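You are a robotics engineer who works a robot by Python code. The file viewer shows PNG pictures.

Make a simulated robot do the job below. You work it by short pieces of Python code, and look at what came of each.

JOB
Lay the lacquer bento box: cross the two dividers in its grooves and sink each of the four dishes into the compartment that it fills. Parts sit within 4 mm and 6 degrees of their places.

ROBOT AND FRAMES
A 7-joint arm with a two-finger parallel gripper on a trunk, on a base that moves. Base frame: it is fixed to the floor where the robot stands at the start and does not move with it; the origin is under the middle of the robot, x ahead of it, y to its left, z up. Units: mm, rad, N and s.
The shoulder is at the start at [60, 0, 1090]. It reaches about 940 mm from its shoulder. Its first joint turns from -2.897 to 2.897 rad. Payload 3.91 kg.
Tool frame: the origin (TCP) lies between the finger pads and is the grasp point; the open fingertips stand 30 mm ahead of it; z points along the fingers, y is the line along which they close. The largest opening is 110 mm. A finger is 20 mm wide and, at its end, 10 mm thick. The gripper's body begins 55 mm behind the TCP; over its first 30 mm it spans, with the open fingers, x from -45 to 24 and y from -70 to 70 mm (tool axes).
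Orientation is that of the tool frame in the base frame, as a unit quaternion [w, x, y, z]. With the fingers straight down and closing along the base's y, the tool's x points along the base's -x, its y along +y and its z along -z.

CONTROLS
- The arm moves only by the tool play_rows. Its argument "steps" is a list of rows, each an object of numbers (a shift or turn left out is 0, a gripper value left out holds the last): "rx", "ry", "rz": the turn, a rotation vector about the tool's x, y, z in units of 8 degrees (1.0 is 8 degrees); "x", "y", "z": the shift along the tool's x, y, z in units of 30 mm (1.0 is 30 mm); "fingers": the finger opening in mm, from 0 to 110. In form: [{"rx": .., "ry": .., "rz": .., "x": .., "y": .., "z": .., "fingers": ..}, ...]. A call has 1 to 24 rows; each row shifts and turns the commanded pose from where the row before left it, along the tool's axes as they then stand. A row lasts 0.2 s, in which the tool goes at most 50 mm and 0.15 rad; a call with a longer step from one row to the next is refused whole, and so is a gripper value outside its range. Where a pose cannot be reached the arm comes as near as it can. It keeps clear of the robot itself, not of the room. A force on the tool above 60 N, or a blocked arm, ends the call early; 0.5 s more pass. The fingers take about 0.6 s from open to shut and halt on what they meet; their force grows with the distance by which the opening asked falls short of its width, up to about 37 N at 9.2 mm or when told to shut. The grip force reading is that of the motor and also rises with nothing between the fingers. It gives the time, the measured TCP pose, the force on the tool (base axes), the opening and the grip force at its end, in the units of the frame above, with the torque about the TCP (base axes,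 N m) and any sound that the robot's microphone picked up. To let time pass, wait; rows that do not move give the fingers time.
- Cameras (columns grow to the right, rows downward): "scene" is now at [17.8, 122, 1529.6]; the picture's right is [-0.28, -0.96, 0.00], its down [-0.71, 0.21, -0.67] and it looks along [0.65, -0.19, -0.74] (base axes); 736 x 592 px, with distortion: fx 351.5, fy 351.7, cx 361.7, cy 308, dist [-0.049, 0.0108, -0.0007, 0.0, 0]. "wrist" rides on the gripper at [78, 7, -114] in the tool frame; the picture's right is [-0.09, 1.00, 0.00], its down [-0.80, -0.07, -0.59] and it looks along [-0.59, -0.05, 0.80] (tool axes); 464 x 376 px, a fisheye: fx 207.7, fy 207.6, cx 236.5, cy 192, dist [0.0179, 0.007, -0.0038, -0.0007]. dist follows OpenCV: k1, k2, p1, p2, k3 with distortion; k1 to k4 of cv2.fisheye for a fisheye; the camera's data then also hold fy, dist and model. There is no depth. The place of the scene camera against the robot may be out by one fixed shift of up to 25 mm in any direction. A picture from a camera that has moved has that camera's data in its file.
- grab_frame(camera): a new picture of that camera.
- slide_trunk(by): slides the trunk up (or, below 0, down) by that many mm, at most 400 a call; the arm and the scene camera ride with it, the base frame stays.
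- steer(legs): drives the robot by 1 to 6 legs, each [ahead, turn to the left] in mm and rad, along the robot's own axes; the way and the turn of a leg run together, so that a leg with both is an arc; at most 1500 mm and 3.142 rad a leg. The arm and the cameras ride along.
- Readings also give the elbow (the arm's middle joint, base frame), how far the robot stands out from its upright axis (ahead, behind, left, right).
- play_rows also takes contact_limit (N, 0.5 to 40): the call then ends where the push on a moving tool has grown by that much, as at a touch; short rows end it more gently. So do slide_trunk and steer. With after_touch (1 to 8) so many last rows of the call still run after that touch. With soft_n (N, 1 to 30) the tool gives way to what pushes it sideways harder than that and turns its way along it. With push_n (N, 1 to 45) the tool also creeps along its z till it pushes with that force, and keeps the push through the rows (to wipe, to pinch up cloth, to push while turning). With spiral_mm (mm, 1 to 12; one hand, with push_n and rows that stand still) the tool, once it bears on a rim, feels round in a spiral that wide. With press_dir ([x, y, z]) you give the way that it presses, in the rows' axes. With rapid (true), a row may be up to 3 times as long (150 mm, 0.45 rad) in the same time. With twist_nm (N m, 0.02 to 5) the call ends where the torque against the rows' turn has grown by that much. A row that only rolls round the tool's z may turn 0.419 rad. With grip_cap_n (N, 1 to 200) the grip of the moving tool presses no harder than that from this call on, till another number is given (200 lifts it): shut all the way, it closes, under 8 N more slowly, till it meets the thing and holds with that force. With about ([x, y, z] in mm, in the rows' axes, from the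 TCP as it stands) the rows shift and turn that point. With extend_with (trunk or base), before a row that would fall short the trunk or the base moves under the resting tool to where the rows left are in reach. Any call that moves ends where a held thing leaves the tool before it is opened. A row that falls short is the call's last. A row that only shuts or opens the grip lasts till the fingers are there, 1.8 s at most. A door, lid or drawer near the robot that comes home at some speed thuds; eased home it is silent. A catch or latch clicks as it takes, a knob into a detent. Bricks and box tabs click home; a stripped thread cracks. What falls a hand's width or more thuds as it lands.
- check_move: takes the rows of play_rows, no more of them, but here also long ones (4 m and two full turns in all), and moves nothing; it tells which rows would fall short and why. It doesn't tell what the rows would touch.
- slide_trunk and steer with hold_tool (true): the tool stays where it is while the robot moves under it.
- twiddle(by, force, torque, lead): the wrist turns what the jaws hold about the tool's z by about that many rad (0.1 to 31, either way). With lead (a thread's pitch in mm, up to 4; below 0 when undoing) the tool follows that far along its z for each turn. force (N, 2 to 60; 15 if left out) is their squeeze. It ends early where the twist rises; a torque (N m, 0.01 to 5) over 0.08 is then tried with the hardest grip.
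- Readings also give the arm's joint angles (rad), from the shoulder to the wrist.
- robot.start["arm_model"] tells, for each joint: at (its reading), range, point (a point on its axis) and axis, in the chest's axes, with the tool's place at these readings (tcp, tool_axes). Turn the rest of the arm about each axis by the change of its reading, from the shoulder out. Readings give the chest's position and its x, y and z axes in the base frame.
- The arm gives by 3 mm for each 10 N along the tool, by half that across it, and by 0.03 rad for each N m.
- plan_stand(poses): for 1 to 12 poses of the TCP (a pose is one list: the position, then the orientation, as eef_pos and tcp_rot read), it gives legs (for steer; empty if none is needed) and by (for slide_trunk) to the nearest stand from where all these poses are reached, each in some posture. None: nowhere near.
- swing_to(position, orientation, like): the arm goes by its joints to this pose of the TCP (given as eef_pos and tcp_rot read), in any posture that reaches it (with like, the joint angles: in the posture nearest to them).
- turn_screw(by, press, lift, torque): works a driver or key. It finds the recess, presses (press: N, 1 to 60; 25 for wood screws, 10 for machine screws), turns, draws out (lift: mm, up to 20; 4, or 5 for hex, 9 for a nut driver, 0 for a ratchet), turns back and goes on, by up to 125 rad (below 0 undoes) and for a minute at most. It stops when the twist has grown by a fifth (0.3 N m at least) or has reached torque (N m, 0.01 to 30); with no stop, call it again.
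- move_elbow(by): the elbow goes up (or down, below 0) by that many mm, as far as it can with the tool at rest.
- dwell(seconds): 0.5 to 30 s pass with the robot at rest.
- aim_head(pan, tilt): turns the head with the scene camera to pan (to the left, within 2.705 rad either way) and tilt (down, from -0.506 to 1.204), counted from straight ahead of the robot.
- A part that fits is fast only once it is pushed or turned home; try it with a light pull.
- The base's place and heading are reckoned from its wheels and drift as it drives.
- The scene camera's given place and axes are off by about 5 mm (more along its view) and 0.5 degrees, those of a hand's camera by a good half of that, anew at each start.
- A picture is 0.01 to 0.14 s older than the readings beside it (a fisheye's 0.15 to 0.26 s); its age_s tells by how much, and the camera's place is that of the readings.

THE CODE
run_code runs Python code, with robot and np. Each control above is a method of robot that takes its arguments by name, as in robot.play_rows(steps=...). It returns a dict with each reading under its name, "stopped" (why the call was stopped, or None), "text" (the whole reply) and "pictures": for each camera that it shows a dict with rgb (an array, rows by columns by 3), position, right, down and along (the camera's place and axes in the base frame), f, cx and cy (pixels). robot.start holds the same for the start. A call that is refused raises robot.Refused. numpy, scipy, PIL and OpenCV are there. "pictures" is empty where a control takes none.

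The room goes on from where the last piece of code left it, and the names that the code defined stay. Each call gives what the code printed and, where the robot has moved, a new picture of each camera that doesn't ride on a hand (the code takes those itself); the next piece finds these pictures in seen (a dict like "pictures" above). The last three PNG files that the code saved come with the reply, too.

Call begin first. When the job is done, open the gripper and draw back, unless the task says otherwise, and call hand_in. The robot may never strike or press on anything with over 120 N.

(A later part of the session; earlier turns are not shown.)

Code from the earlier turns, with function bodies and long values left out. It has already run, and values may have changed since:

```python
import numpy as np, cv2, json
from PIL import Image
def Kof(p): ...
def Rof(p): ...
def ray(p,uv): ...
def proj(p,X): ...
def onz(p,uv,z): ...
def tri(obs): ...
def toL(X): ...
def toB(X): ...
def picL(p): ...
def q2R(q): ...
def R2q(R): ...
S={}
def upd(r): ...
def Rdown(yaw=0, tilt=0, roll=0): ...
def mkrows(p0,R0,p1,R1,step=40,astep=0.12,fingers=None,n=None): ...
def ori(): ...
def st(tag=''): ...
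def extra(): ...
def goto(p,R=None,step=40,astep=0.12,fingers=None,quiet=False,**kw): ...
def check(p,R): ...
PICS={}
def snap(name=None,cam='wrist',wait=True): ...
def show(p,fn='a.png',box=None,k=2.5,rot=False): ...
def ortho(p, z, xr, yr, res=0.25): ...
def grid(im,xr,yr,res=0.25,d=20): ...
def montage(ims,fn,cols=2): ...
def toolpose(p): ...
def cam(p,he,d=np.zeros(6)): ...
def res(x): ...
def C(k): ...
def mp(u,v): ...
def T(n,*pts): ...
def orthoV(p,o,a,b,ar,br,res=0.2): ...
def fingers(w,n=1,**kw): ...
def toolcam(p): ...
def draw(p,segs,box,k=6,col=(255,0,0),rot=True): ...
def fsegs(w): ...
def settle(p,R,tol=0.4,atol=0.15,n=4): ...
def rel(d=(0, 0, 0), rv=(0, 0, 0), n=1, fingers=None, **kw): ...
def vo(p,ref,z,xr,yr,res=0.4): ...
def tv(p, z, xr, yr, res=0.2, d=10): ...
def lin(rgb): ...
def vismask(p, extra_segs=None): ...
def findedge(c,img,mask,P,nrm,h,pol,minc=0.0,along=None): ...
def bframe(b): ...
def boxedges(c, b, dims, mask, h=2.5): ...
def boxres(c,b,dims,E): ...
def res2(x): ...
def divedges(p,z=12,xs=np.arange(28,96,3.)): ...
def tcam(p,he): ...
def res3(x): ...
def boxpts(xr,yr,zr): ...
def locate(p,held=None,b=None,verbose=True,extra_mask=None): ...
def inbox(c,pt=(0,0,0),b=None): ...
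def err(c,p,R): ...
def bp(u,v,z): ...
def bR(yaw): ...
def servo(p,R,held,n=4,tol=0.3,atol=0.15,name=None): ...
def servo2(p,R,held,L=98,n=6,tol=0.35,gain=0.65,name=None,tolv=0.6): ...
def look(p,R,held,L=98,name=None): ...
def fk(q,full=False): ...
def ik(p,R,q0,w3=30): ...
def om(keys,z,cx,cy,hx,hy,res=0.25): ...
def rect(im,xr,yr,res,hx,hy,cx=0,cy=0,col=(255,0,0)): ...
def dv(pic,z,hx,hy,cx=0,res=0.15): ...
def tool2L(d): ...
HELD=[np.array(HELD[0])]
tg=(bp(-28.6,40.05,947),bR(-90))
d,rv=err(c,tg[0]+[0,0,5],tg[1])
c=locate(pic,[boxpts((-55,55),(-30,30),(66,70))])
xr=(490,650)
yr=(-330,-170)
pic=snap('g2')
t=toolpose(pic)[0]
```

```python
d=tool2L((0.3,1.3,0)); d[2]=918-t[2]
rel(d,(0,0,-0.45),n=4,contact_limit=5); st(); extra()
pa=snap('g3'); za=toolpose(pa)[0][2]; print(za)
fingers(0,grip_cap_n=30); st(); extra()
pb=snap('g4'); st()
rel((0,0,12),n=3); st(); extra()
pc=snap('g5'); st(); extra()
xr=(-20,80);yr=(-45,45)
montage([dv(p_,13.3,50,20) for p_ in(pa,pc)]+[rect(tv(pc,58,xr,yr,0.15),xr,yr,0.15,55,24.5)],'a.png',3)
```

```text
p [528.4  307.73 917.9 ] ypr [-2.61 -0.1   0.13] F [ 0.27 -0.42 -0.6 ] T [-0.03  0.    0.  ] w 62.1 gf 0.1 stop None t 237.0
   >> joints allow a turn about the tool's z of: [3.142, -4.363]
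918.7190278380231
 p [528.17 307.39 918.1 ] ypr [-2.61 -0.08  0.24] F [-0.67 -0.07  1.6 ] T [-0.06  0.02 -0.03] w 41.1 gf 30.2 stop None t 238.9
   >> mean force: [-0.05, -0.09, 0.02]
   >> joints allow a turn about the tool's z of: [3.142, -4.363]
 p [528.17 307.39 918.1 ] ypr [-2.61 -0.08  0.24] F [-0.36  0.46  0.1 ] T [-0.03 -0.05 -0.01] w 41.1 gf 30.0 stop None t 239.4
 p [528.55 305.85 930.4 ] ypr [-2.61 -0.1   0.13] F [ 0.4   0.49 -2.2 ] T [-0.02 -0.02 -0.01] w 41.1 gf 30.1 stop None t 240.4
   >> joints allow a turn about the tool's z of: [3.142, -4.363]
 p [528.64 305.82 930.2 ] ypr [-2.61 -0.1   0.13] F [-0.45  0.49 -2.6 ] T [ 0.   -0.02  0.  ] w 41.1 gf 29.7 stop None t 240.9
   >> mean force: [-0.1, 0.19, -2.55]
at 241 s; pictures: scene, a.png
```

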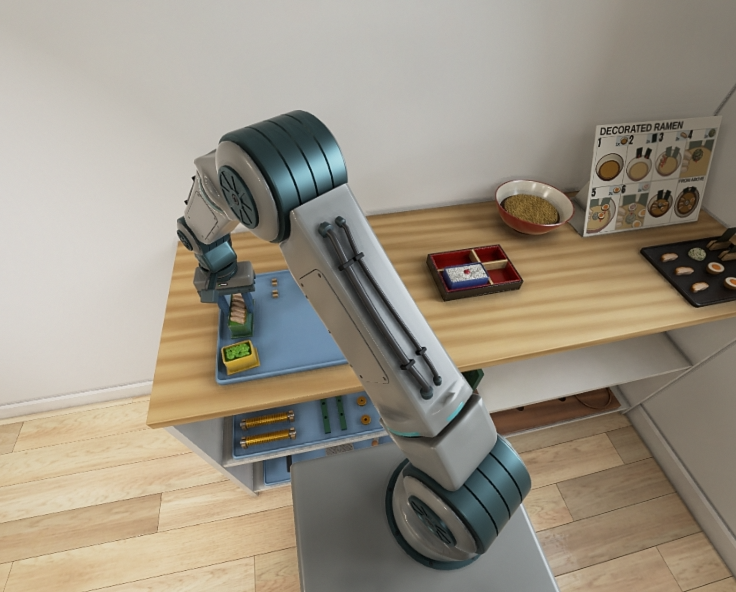

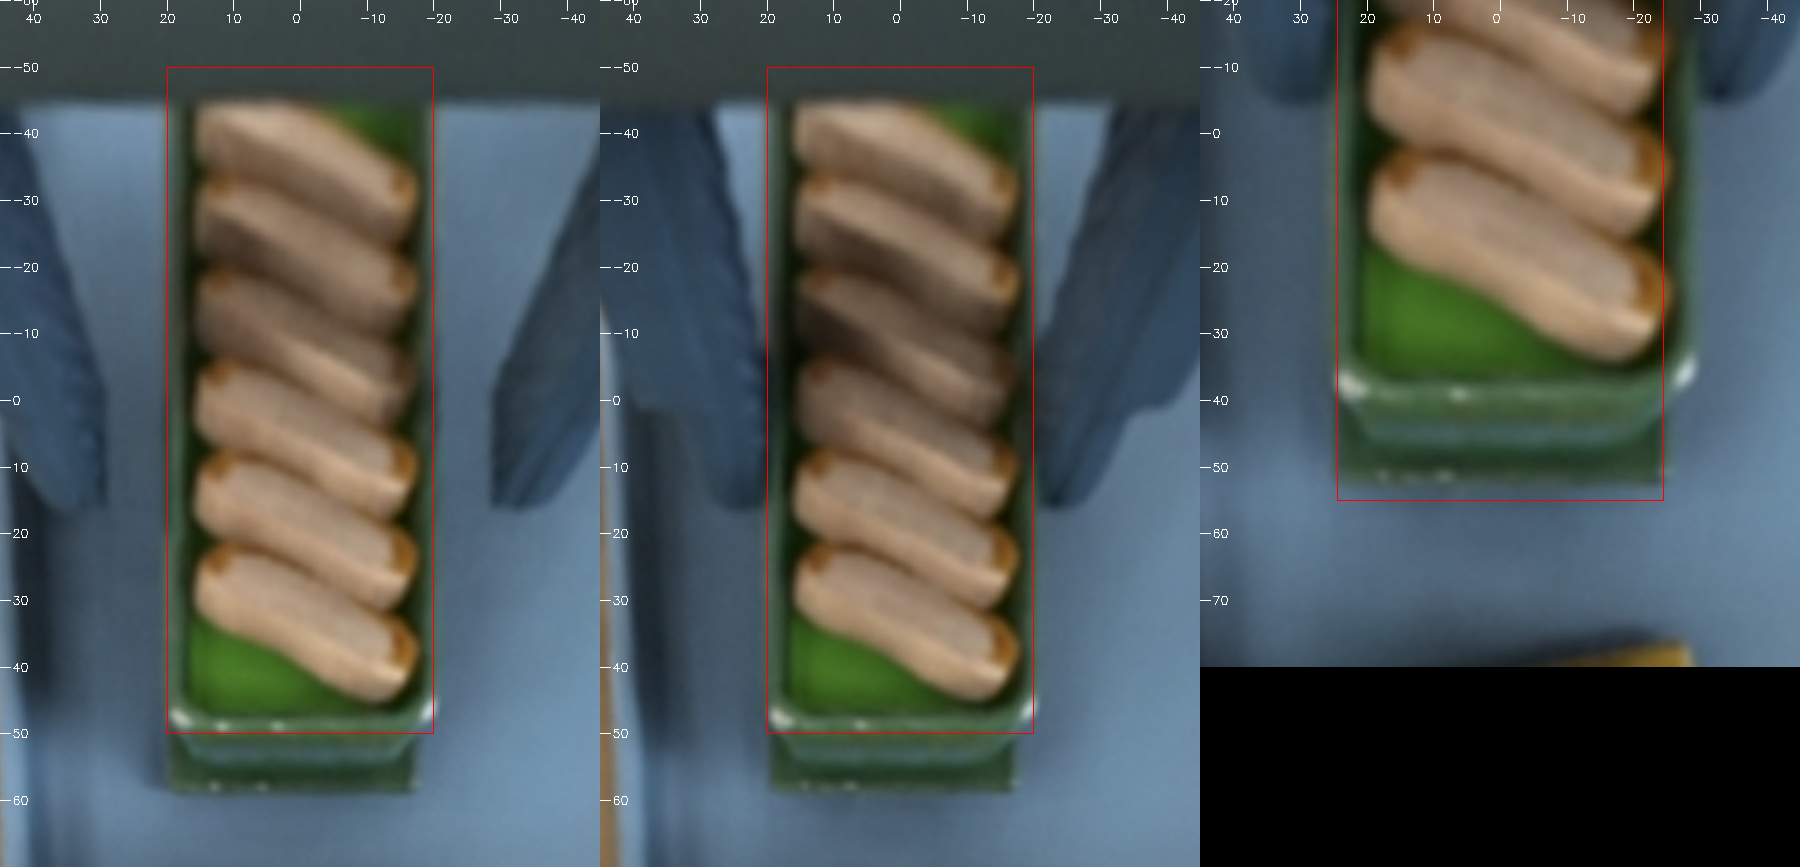

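```python
WORLD=[boxpts((511,569),(-297,-192),(883,906))]
_locate=locate
def locate(p,held=None,b=None,verbose=True,extra_mask=None):
    t,R=toolpose(p); return _locate(p,list(held or [])+[(W-t)@R for W in WORLD],b,verbose,extra_mask)
def heldmask(hx,hy): return [np.r_[boxpts((-hx-1,hx+1),(-hy-1,hy+1),(8,14)),boxpts((-hx-6,hx+6),(-hy-6,hy+6),(56,60))]]
HELD=heldmask(50,20)
rel((0,0,65),n=4); st()
tg=(bp(36.6,40.35,947.5),bR(-90))
goto(tg[0]+[0,0,42],tg[1],step=25,astep=0.08)
pic=snap('g6'); c=locate(pic,HELD); d,rv=err(c,tg[0]+[0,0,5],tg[1]); print(d,rv); rel(d,rv*[0,0,1],n=3,contact_limit=4); st()
c=servo2(*tg,HELD,L=55,n=4,tol=0.65,tolv=0.55,name='g7'); c=locate(PICS['g7'],HELD); st()
pic=PICS['g7']; xr=(-50,80);yr=(-115,45)
Image.fromarray(rect(tv(pic,61,xr,yr,0.15),xr,yr,0.15,55,24.5,-1.2,-0.3)).save('a.png')
```

```text
p [528.87 306.16 996.2 ] ypr [-2.61 -0.1   0.13] F [ 0.33  0.3  -1.7 ] T [ 0.01  0.01 -0.02] w 41.1 gf 30.2 stop None t 242.0
goto p [ 604.52 -243.52  987.3 ] ypr [-90.18   0.45  -0.25] F [-0.18  0.93 -2.1 ] T [0.01 0.01 0.01] w 41.1 gf 30.2 stop None t 247.0
   >> joints allow a turn about the tool's z of: [2.443, -4.712]
  locate n 44 [6, 1, 0, 37] med 0.21 d [0.15 0.38 0.09] [-0.01  0.01  0.3 ]
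[  1.15   0.42 -34.54] [-0.28  0.25 -0.27]
 p [ 605.59 -242.97  952.6 ] ypr [-90.43   0.44   0.17] F [-0.91 -1.26 -1.6 ] T [0.05 0.   0.01] w 41.1 gf 30.0 stop None t 249.3
err [-1.16 -0.5  -4.73] [-0.4  -0.17  0.08] worst 1.22
err [-0.17 -0.   -0.49] [ 0.16 -0.19  0.01] worst 0.18
  locate n 61 [6, 18, 0, 37] med 0.18 d [0.9  0.86 0.17] [-0.02  0.01  0.31]
 p [ 605.84 -243.7   948.4 ] ypr [-90.34  -0.13   0.19] F [-0.35 -0.08 -3.  ] T [-0.01 -0.02 -0.03] w 41.1 gf 29.7 stop None t 250.8
at 251 s; pictures: scene, a.png
```

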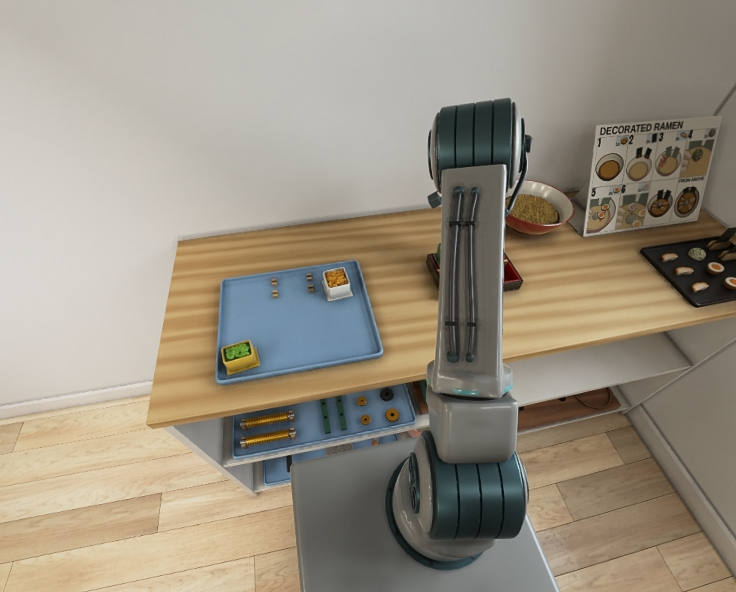

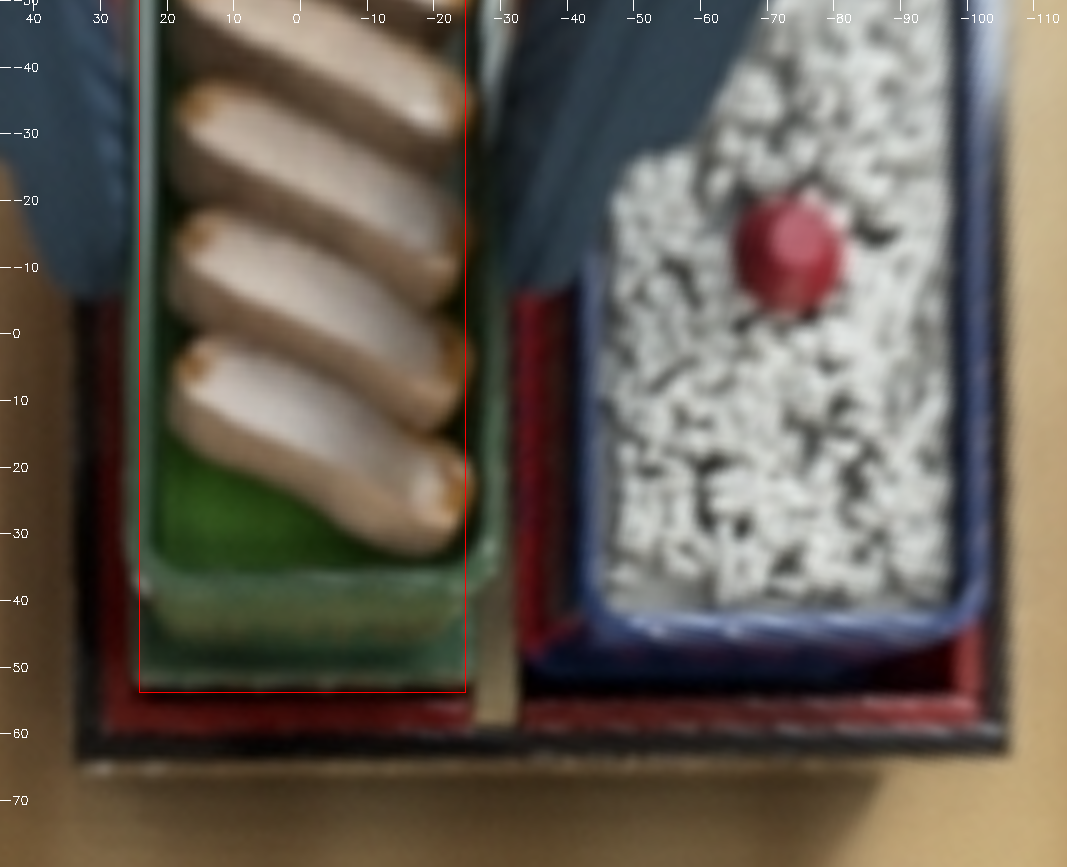

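```python
rel((0,0,-10),n=8,contact_limit=3); st(); extra()
if not S['r']['stopped']:
    rel((0,0,-24),n=20,contact_limit=4); st(); extra()
c=look(*tg,HELD,55,name='g8'); print(c['tp']); extra(); st()
show(PICS['g8'],'b.png',rot=True,k=2)
```

```text
p [ 605.8  -243.26  937.6 ] ypr [-90.34  -0.13   0.19] F [ 0.4  -0.36 -2.5 ] T [ 0.   -0.04 -0.03] w 41.1 gf 30.5 stop None t 252.8
   >> joints allow a turn about the tool's z of: [2.443, -4.712]
 p [ 605.29 -244.03  918.5 ] ypr [-90.34  -0.13   0.19] F [ 0.7   0.16 -1.4 ] T [ 0.02 -0.07  0.01] w 41.1 gf 29.9 stop stopped in row 19: the force on the tool changed by as much as was asked; the commanded pose now lies on the row's line, as far along as the tool got t 257.2
   >> joints allow a turn about the tool's z of: [2.443, -4.712]
   >> stopped in row 19: the force on the tool changed by as much as was asked; the commanded pose now lies on the row's line, as far along as the tool got
err [ 0.15  0.87 29.65] [ 0.14 -0.16  0.32] worst 0.37
[ 605.34 -243.77  917.85]
   >> mean force: [0.03, 0.13, -1.74]
 p [ 605.39 -244.07  918.5 ] ypr [-90.34  -0.13   0.19] F [-0.47 -0.68 -2.9 ] T [-0.03  0.01  0.01] w 41.1 gf 29.9 stop None t 257.7
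at 258 s; pictures: scene, b.png
```

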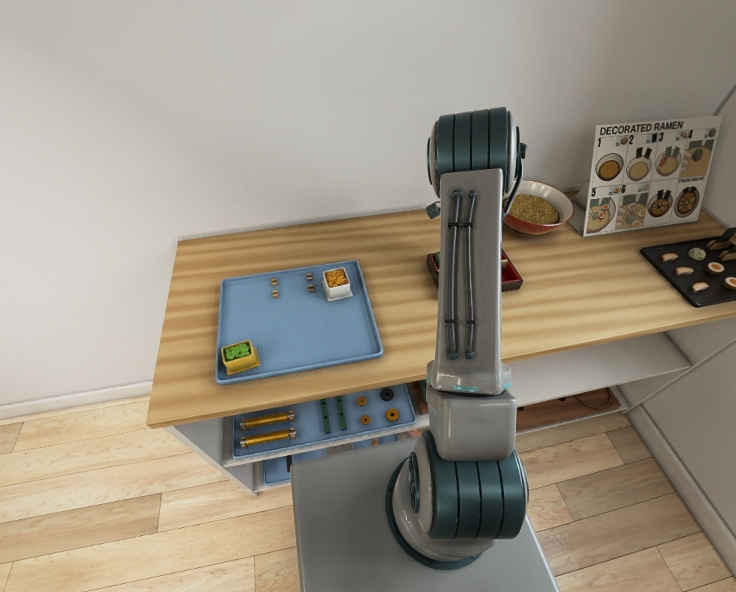

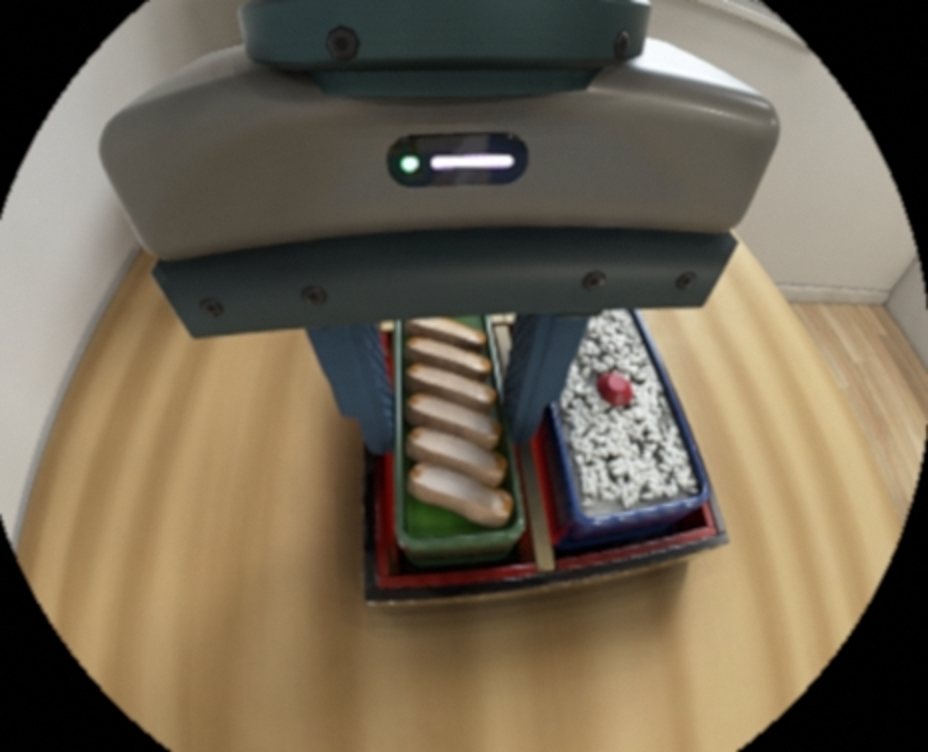

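```python
rel((0,0,-0.7)); upd(robot.dwell(seconds=0.5)); st(); extra()
fingers(46.5); st(); extra()
rel((0,0,30),n=4,contact_limit=4); st(); extra()
rel((0,0,30),n=2)
pic=snap('g9'); show(pic,'b.png',rot=True,k=2)
WORLD.append(boxpts((583,627),(-297,-192),(883,909)))
rel((0,0,15),n=1)
goto([587.3,74.2,995],Rdown(5),fingers=76)
goto([587.3,74.2,955],Rdown(5),step=20)
pic=snap('w2'); t=toolpose(pic)[0]; print(t,S['r']['joint angles'])
Image.fromarray(dv(pic,t[2]-904.7,30,27)).save('a.png')
```

```text
p [ 605.48 -244.1   918.5 ] ypr [-90.34  -0.13   0.19] F [-0.2  -0.24 -0.4 ] T [-0.01  0.05 -0.01] w 41.1 gf 29.8 stop None t 258.6
   >> mean force: [-0.15, 0.01, -0.18]
 p [ 603.52 -243.36  917.4 ] ypr [-90.34  -0.13   0.19] F [-0.89 -0.09  0.6 ] T [-0.01 -0.04 -0.01] w 46.2 gf 0.0 stop None t 259.2
   >> mean force: [0.19, 0.14, 0.0]
   >> joints allow a turn about the tool's z of: [2.443, -4.712]
 p [ 604.69 -243.37  948.6 ] ypr [-90.34  -0.13   0.19] F [ 0.43 -0.27  0.5 ] T [0. 0. 0.] w 46.2 gf 0.0 stop None t 260.8
   >> joints allow a turn about the tool's z of: [2.443, -4.712]
goto p [588.39  75.6  995.4 ] ypr [ 4.86 -0.05 -0.22] F [-0.4  -0.49  0.  ] T [-0.01  0.01  0.02] w 76.1 gf 0.1 stop None t 265.9
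   >> joints allow a turn about the tool's z of: [3.665, -3.84]
goto p [587.38  72.67 955.9 ] ypr [ 5.22  0.09 -0.14] F [0.27 0.43 0.  ] T [ 0.04 -0.    0.  ] w 76.1 gf 0.1 stop None t 266.9
   >> joints allow a turn about the tool's z of: [3.665, -3.84]
[587.73  73.28 954.62] [-0.096, 0.628, 0.054, 1.714, -0.042, 0.803, 0.079]
at 267 s; pictures: scene, b.png, a.png
```

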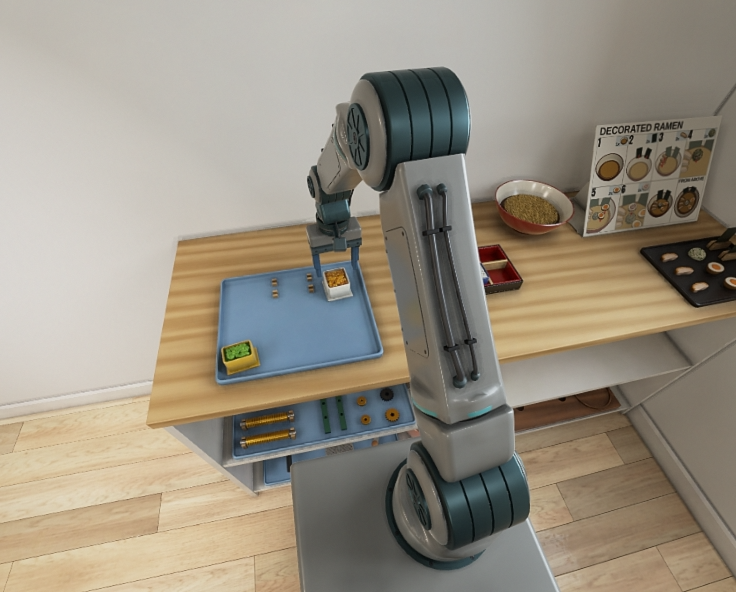

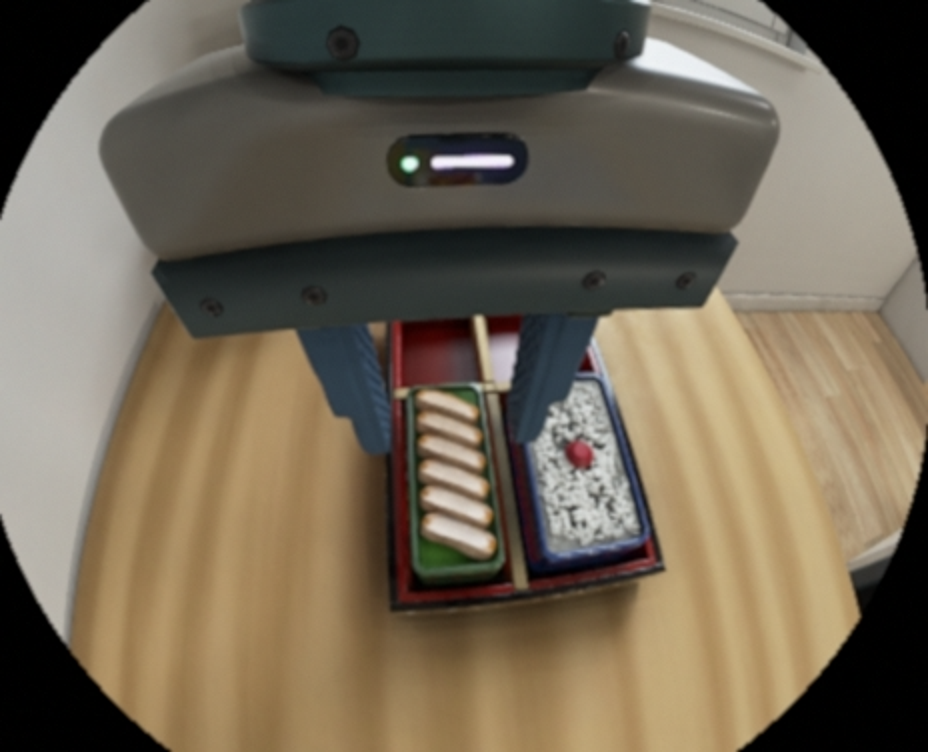

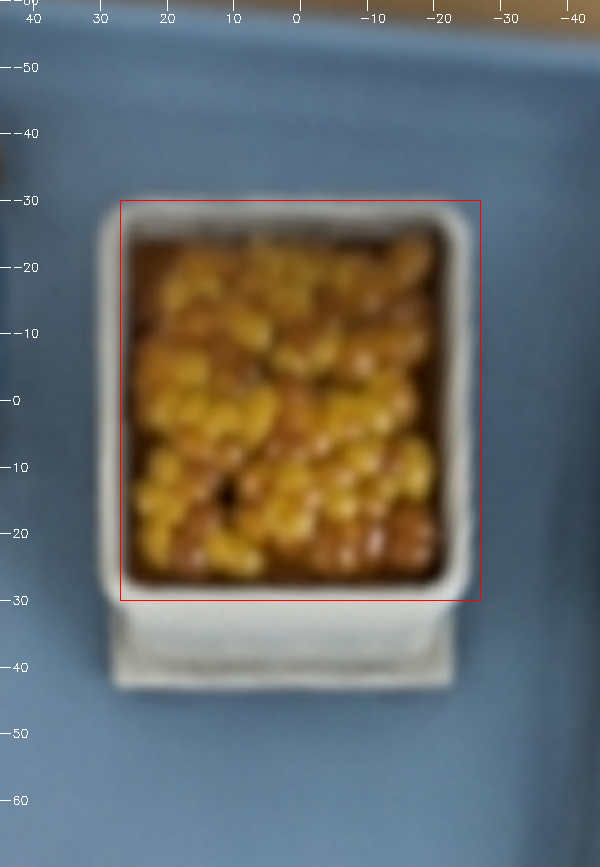

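```python
d=tool2L((0.3,2.2,0)); d[2]=918-t[2]
rel(d,n=4,contact_limit=5); st(); extra()
pa=snap('w3'); za=toolpose(pa)[0][2]; print(za)
fingers(0,grip_cap_n=30); st(); extra()
pb=snap('w4'); st()
rel((0,0,12),n=3); st(); extra()
pc=snap('w5'); st(); extra()
xr=(-20,80);yr=(-45,45)
montage([dv(p_,13.3,30.5,27.5) for p_ in(pa,pc)]+[rect(tv(pc,58,xr,yr,0.15),xr,yr,0.15,35,32)],'a.png',3)
```

```text
p [587.51  75.83 918.3 ] ypr [ 5.22 -0.05 -0.22] F [ 0.28  0.75 -0.6 ] T [-0.03  0.01  0.  ] w 76.1 gf 0.1 stop None t 269.4
   >> joints allow a turn about the tool's z of: [3.665, -3.84]
918.2258572891069
 p [587.45  75.96 918.2 ] ypr [ 5.22  0.09 -0.14] F [ 0.69 -0.16  0.5 ] T [-0.08 -0.02 -0.03] w 55.1 gf 29.5 stop None t 270.8
   >> mean force: [-0.04, -0.11, 0.04]
   >> joints allow a turn about the tool's z of: [3.665, -3.84]
 p [587.45  75.96 918.2 ] ypr [ 5.22  0.09 -0.14] F [-0.08  0.35  0.3 ] T [-0.08  0.01  0.03] w 55.1 gf 29.0 stop None t 271.3
 p [585.7   75.02 931.5 ] ypr [ 5.22 -0.05 -0.22] F [-1.18 -0.3  -1.4 ] T [-0.02 -0.02 -0.03] w 55.1 gf 29.2 stop None t 272.2
   >> joints allow a turn about the tool's z of: [3.665, -3.84]
 p [585.89  74.95 931.2 ] ypr [ 5.22  0.09 -0.14] F [ 0.5  -0.08 -1.3 ] T [ 0.03  0.01 -0.01] w 55.1 gf 28.9 stop None t 272.7
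   >> mean force: [-0.3, -0.27, -1.52]
at 273 s; pictures: scene, a.png
```

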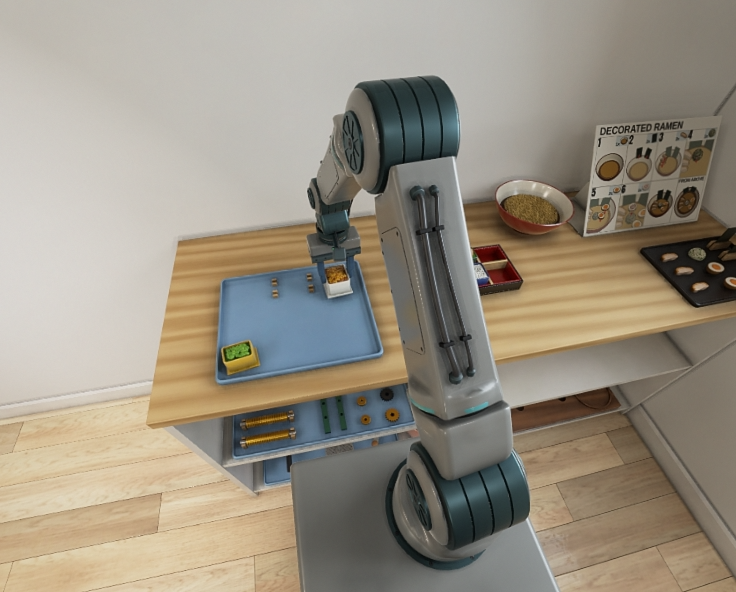

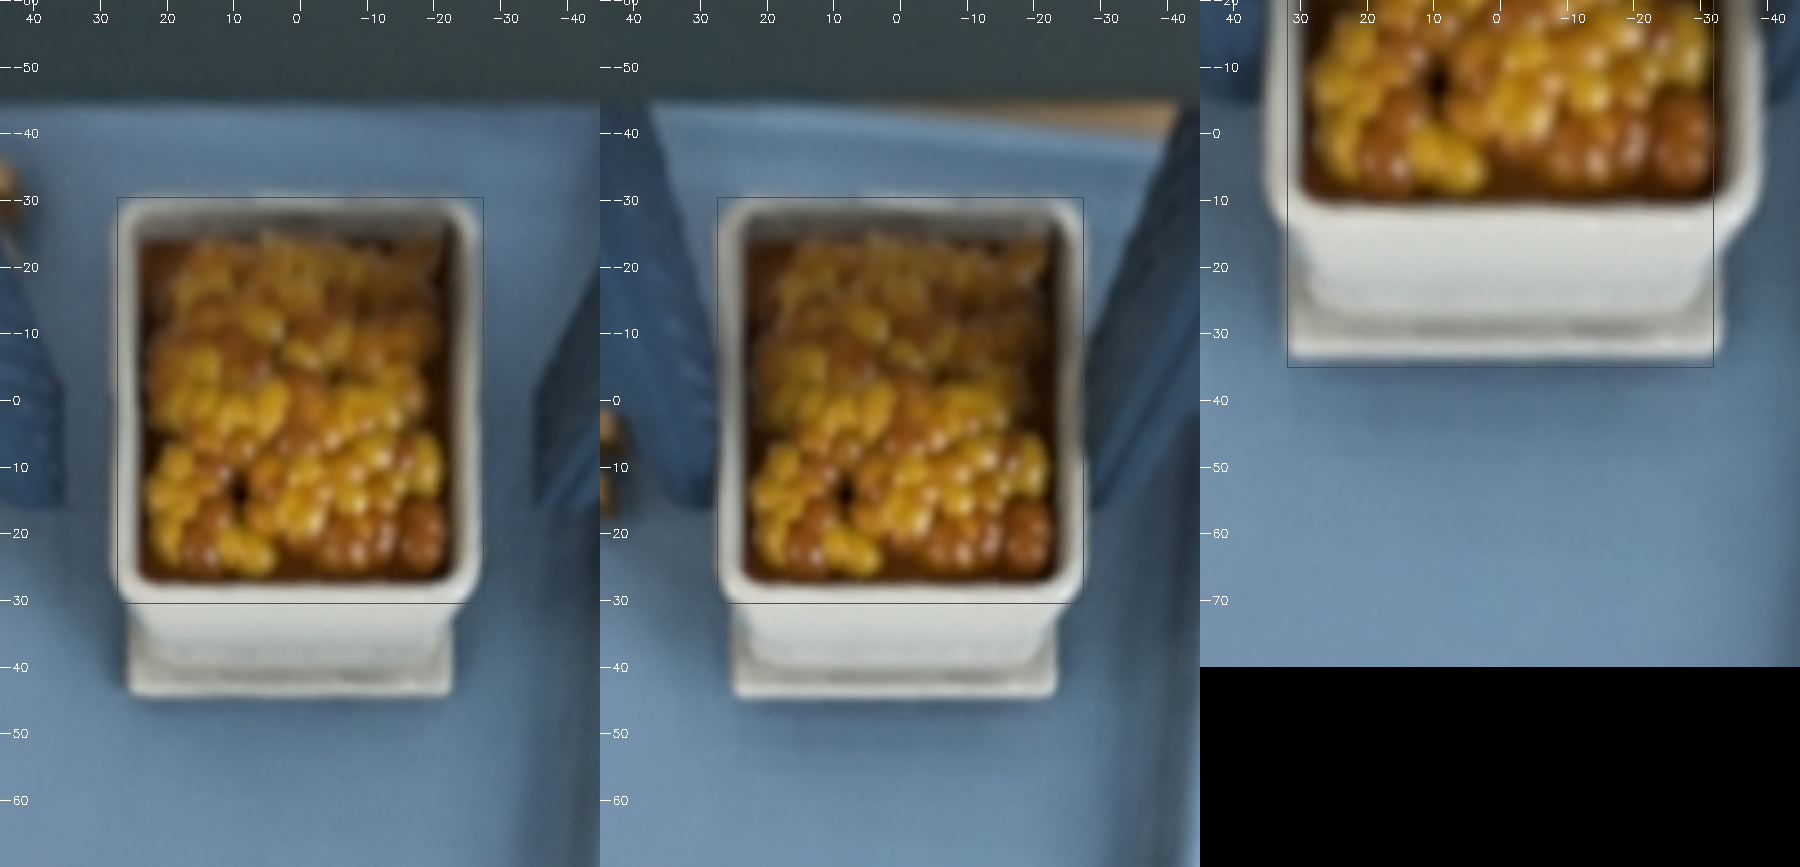

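```python
HELD=heldmask(30,27.5)
rel((0,0,65),n=4); st()
tg=(bp(-29.4,-60.05,947),bR(90))
goto(tg[0]+[0,0,45],tg[1],step=25,astep=0.08)
pic=snap('w6'); c=locate(pic,HELD); d,rv=err(c,tg[0]+[0,0,5],tg[1]); print(d,rv); rel(d,rv*[0,0,1],n=3,contact_limit=4); st()
c=servo2(*tg,HELD,L=35,n=4,tol=0.6,tolv=0.55,name='w7'); c=locate(PICS['w7'],HELD); st()
pic=PICS['w7']; xr=(-60,60);yr=(-110,50)
Image.fromarray(rect(tv(pic,61,xr,yr,0.15),xr,yr,0.15,35,32,-0.7,-0.5)).save('a.png')
```

```text
p [586.37  75.08 994.5 ] ypr [ 5.22  0.09 -0.14] F [-0.61  0.66 -1.1 ] T [ 0.01 -0.    0.01] w 55.1 gf 29.7 stop None t 274.0
goto p [ 538.15 -344.75  992.6 ] ypr [89.73  0.44  0.17] F [ 0.39  0.17 -1.3 ] T [-0.03  0.01  0.04] w 55.1 gf 29.1 stop None t 278.4
   >> joints allow a turn about the tool's z of: [5.76, -1.396]
  locate n 96 [6, 53, 37, 0] med 0.14 d [ 0.13 -0.73  0.17] [-0.03 -0.    0.05]
[  0.97   1.65 -40.96] [0.5  0.15 0.22]
 p [ 540.41 -344.44  954.  ] ypr [90.07  0.12  0.22] F [-0.33 -0.3  -2.2 ] T [0.   0.01 0.02] w 55.1 gf 28.7 stop None t 281.0
err [-0.34  1.07 -5.97] [0.2  0.08 0.01] worst 0.35
err [-0.52 -0.33  0.67] [ 0.21  0.   -0.05] worst 0.55
  locate n 100 [9, 54, 37, 0] med 0.09 d [-0.03 -1.61 -0.48] [-0.04  0.05 -0.09]
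 p [ 539.93 -340.93  946.4 ] ypr [90.07  0.19  0.13] F [ 0.5  -0.08 -2.1 ] T [ 0.04 -0.01 -0.01] w 55.1 gf 29.0 stop None t 282.6
at 283 s; pictures: scene, a.png
```

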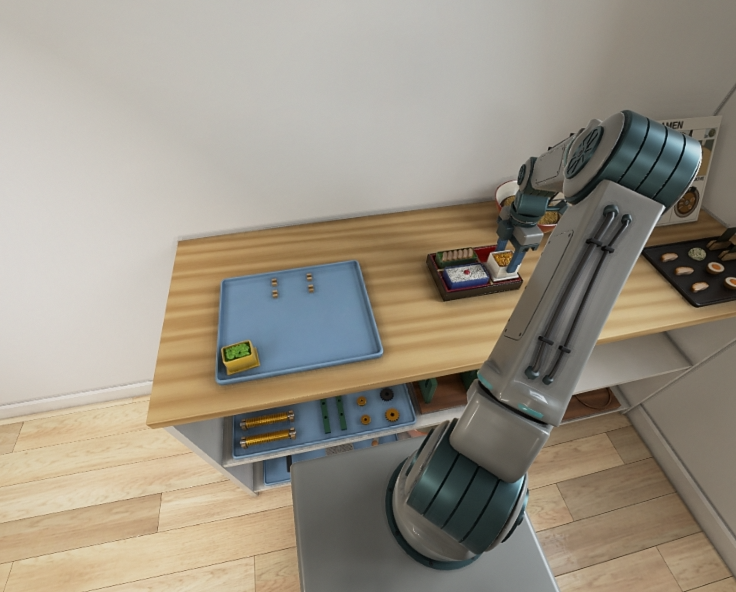

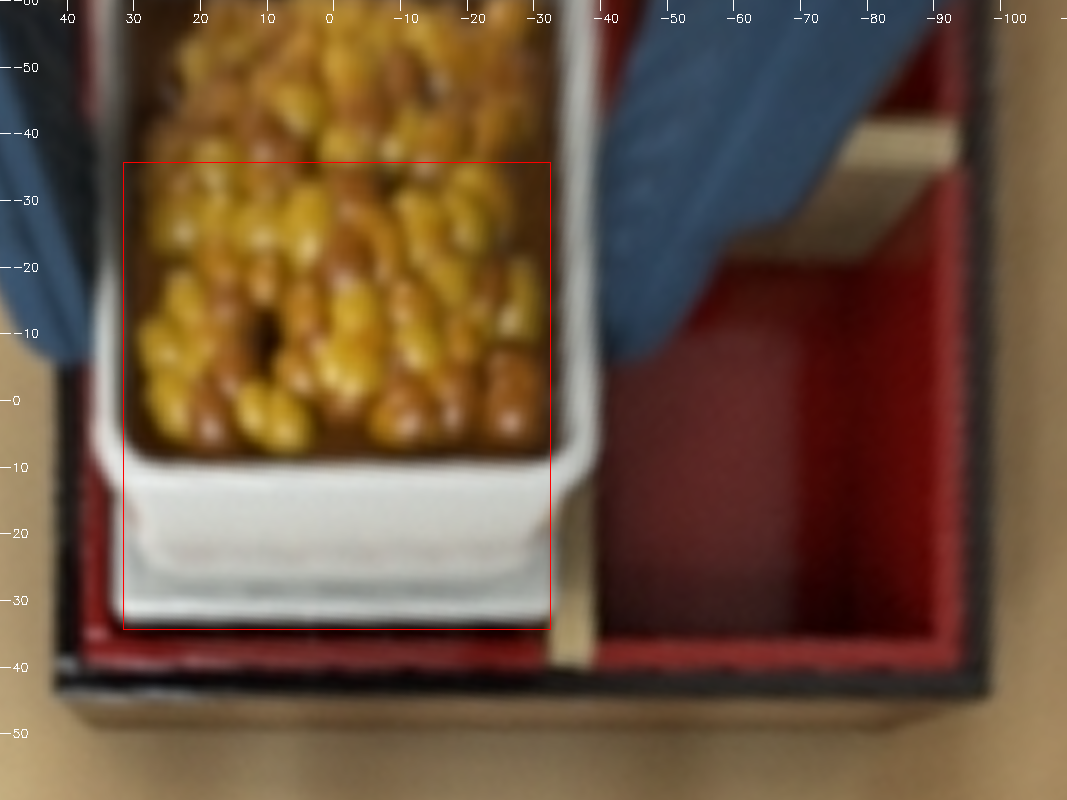

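```python
rel((-0.55,-0.15,0)); c=look(*tg,HELD,35)
rel((0,0,-10),n=8,contact_limit=3); st(); extra()
if not S['r']['stopped']:
    rel((0,0,-23),n=20,contact_limit=4); st(); extra()
c=look(*tg,HELD,35,name='w8'); print(c['tp']); extra(); st()
show(PICS['w8'],'b.png',rot=True,k=2)
```

```text
err [ 0.44 -0.33  0.24] [ 0.19  0.04 -0.04] worst 0.46
 p [ 538.03 -340.86  937.6 ] ypr [90.07  0.19  0.13] F [-0.   -0.85 -1.9 ] T [ 0.   -0.02  0.02] w 55.1 gf 28.9 stop None t 285.5
   >> joints allow a turn about the tool's z of: [5.934, -1.396]
 p [ 538.39 -342.17  917.7 ] ypr [90.07  0.19  0.13] F [-0.43  0.27 -0.7 ] T [0.01 0.01 0.02] w 55.1 gf 28.9 stop stopped in row 20: the force on the tool changed by as much as was asked; the commanded pose now lies on the row's line, as far along as the tool got t 290.2
   >> joints allow a turn about the tool's z of: [5.934, -1.396]
   >> stopped in row 20: the force on the tool changed by as much as was asked; the commanded pose now lies on the row's line, as far along as the tool got
err [ 0.06  0.17 29.71] [ 0.15 -0.01 -0.19] worst 0.17
[ 539.33 -343.41  917.29]
   >> mean force: [-0.3, 0.18, -1.59]
 p [ 538.54 -342.33  917.8 ] ypr [90.07  0.19  0.13] F [-0.31 -0.53 -2.3 ] T [-0.02 -0.02  0.05] w 55.1 gf 28.8 stop None t 290.7
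at 291 s; pictures: scene, b.png
```

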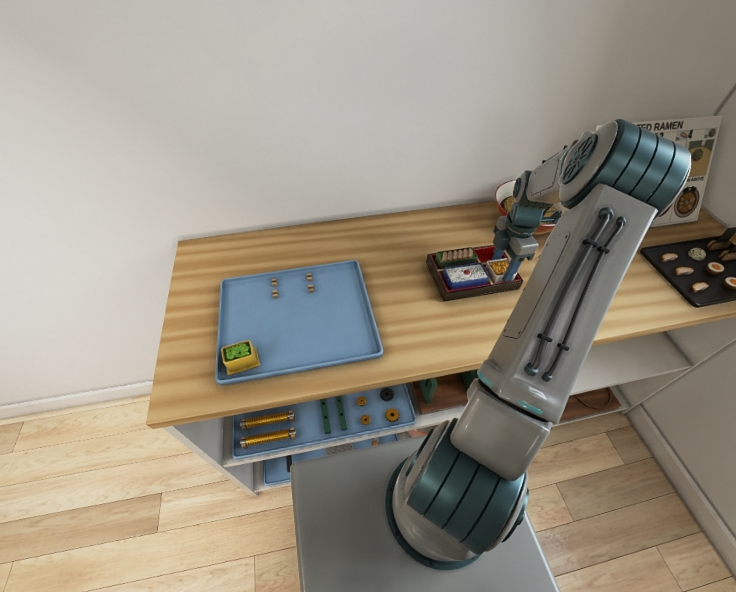

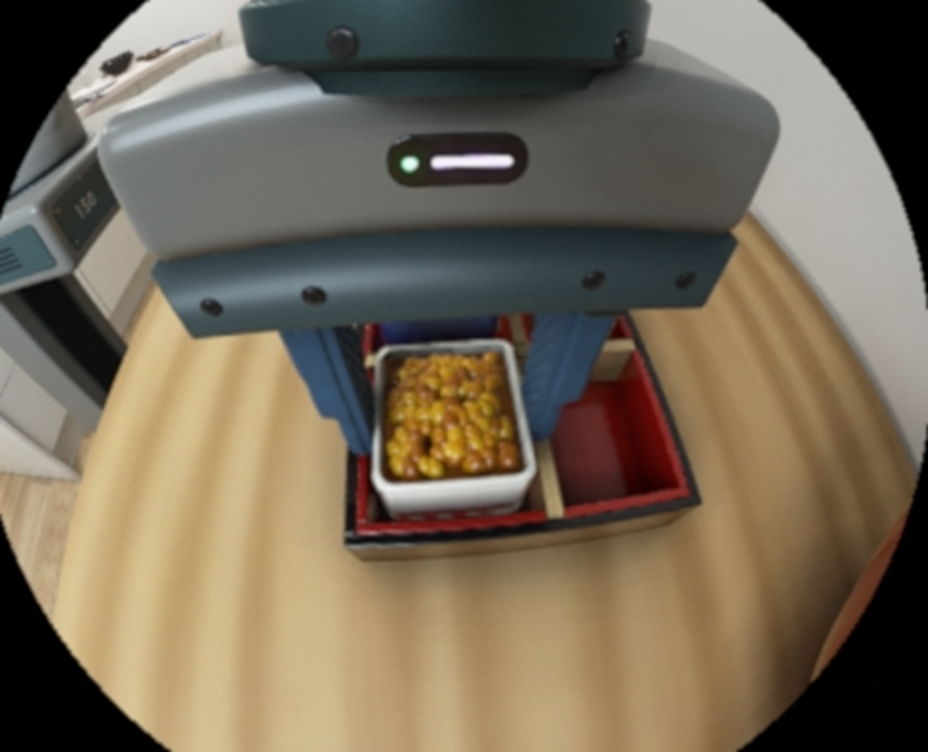

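```python
rel((0,0,-0.7)); upd(robot.dwell(seconds=0.5)); st(); extra()
fingers(62); st(); extra()
rel((0,0,30),n=4,contact_limit=4); st(); extra()
rel((0,0,30),n=2)
pic=snap('w9'); show(pic,'b.png',rot=True,k=2)
WORLD.append(boxpts((511,569),(-375,-310),(883,907)))
rel((0,0,15),n=1)
goto([480,0,1000],Rdown(95),quiet=True)
goto([421.7,309.8,995],Rdown(99.5),fingers=62)
goto([421.7,309.8,955],Rdown(99.5),step=20)
pic=snap('y4'); t=toolpose(pic)[0]; print(t,S['r']['joint angles'])
Image.fromarray(dv(pic,t[2]-904.7,30.3,20.3)).save('a.png')
```

```text
p [ 538.6  -342.46  917.7 ] ypr [90.07  0.12  0.22] F [0.13 0.06 0.1 ] T [ 0.09  0.03 -0.02] w 55.1 gf 29.2 stop None t 291.5
   >> mean force: [-0.33, -0.09, -0.28]
 p [ 540.7  -341.44  916.7 ] ypr [90.14  0.16 -0.03] F [-0.08 -0.5   1.  ] T [-0.02  0.02 -0.01] w 62.3 gf 0.1 stop None t 292.1
   >> mean force: [-0.16, -0.06, 0.06]
   >> joints allow a turn about the tool's z of: [5.934, -1.396]
 p [ 539.37 -342.11  946.9 ] ypr [89.98  0.09  0.07] F [ 0.09 -0.04  0.3 ] T [ 0.02 -0.02 -0.03] w 62.3 gf 0.1 stop None t 293.7
   >> joints allow a turn about the tool's z of: [5.934, -1.396]
goto p [419.69 309.33 994.3 ] ypr [99.46  0.14  0.21] F [ 0.02 -0.22 -0.1 ] T [-0.   -0.03 -0.02] w 62.3 gf 0.0 stop None t 300.2
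   >> joints allow a turn about the tool's z of: [4.887, -2.967]
goto p [423.64 309.33 954.8 ] ypr [99.46 -0.01  0.26] F [ 0.22 -0.83 -0.6 ] T [ 0.   -0.02 -0.02] w 62.3 gf 0.0 stop None t 301.0
   >> joints allow a turn about the tool's z of: [4.887, -2.793]
[422.73 308.81 954.37] [-0.321, 0.567, 0.492, 1.923, -0.386, 0.74, -0.698]
at 301 s; pictures: scene, b.png, a.png
```

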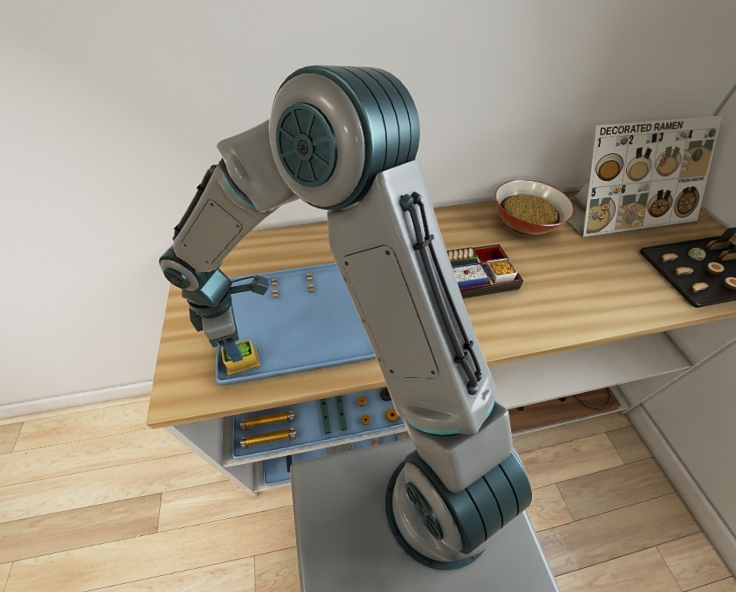

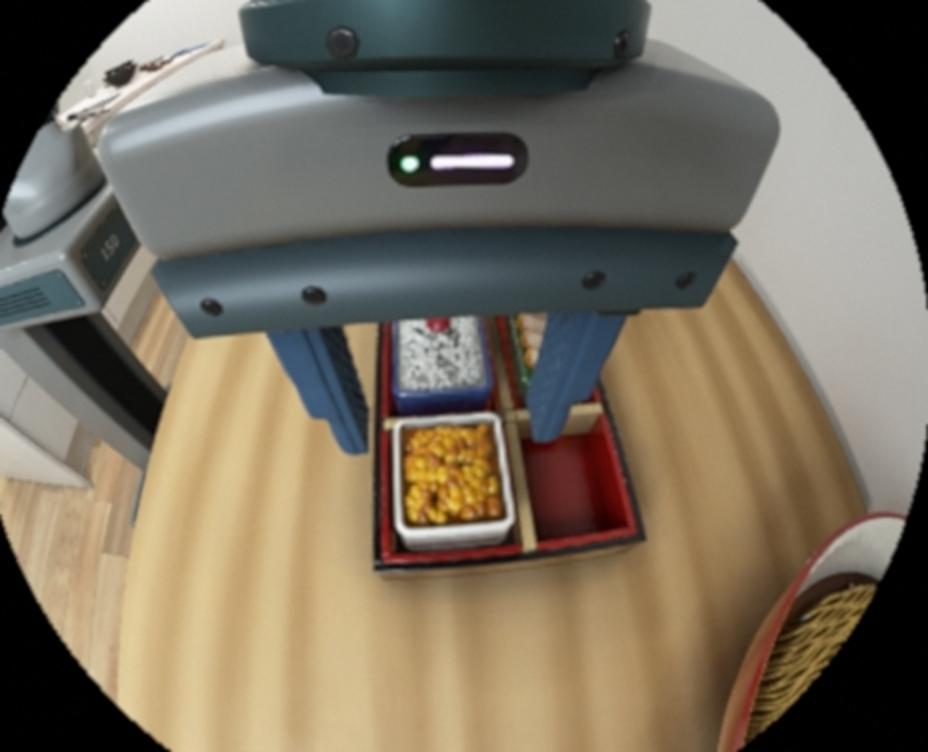

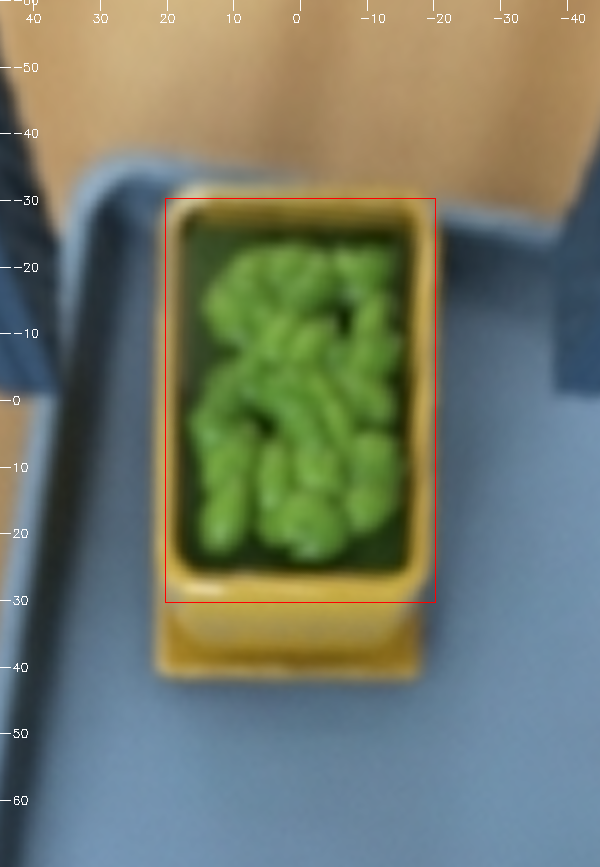

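```python
d=tool2L((-1.5,0.5,0)); d[2]=918-t[2]
rel(d,(0,0,-0.9),n=4,contact_limit=5); st(); extra()
pa=snap('y5'); za=toolpose(pa)[0][2]; print(za)
fingers(0,grip_cap_n=30); st(); extra()
pb=snap('y6'); st()
rel((0,0,14),n=3); st(); extra()
pc=snap('y7'); st(); extra()
xr=(-20,80);yr=(-45,45)
montage([dv(p_,13.3,30.5,20.5) for p_ in(pa,pc)]+[rect(tv(pc,58,xr,yr,0.15),xr,yr,0.15,35,24.5)],'a.png',3)
```

```text
p [422.62 310.57 919.  ] ypr [98.94 -0.06  0.1 ] F [-0.33  0.55  0.  ] T [-0.02 -0.02 -0.01] w 62.3 gf 0.1 stop None t 303.3
   >> joints allow a turn about the tool's z of: [4.887, -2.967]
918.6915289058575
 p [422.64 310.35 918.8 ] ypr [98.94 -0.06  0.1 ] F [0.13 0.06 0.4 ] T [-0.04  0.03 -0.01] w 41.1 gf 28.0 stop None t 304.8
   >> mean force: [-0.11, -0.12, 0.43]
   >> joints allow a turn about the tool's z of: [4.887, -2.967]
 p [422.64 310.35 918.8 ] ypr [99.04 -0.06  0.1 ] F [ 0.9   0.41 -0.2 ] T [-0.    0.04  0.01] w 40.8 gf 27.7 stop None t 305.3
 p [421.71 311.56 932.9 ] ypr [99.04 -0.11  0.2 ] F [ 0.4   1.34 -0.7 ] T [0.01 0.01 0.03] w 40.8 gf 28.1 stop None t 306.2
   >> joints allow a turn about the tool's z of: [4.887, -2.967]
 p [421.75 311.66 932.4 ] ypr [99.04 -0.06  0.1 ] F [-0.41  0.05 -1.6 ] T [-0.01  0.01  0.04] w 40.8 gf 28.1 stop None t 306.7
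   >> mean force: [-0.17, -0.24, -1.19]
at 307 s; pictures: scene, a.png
```

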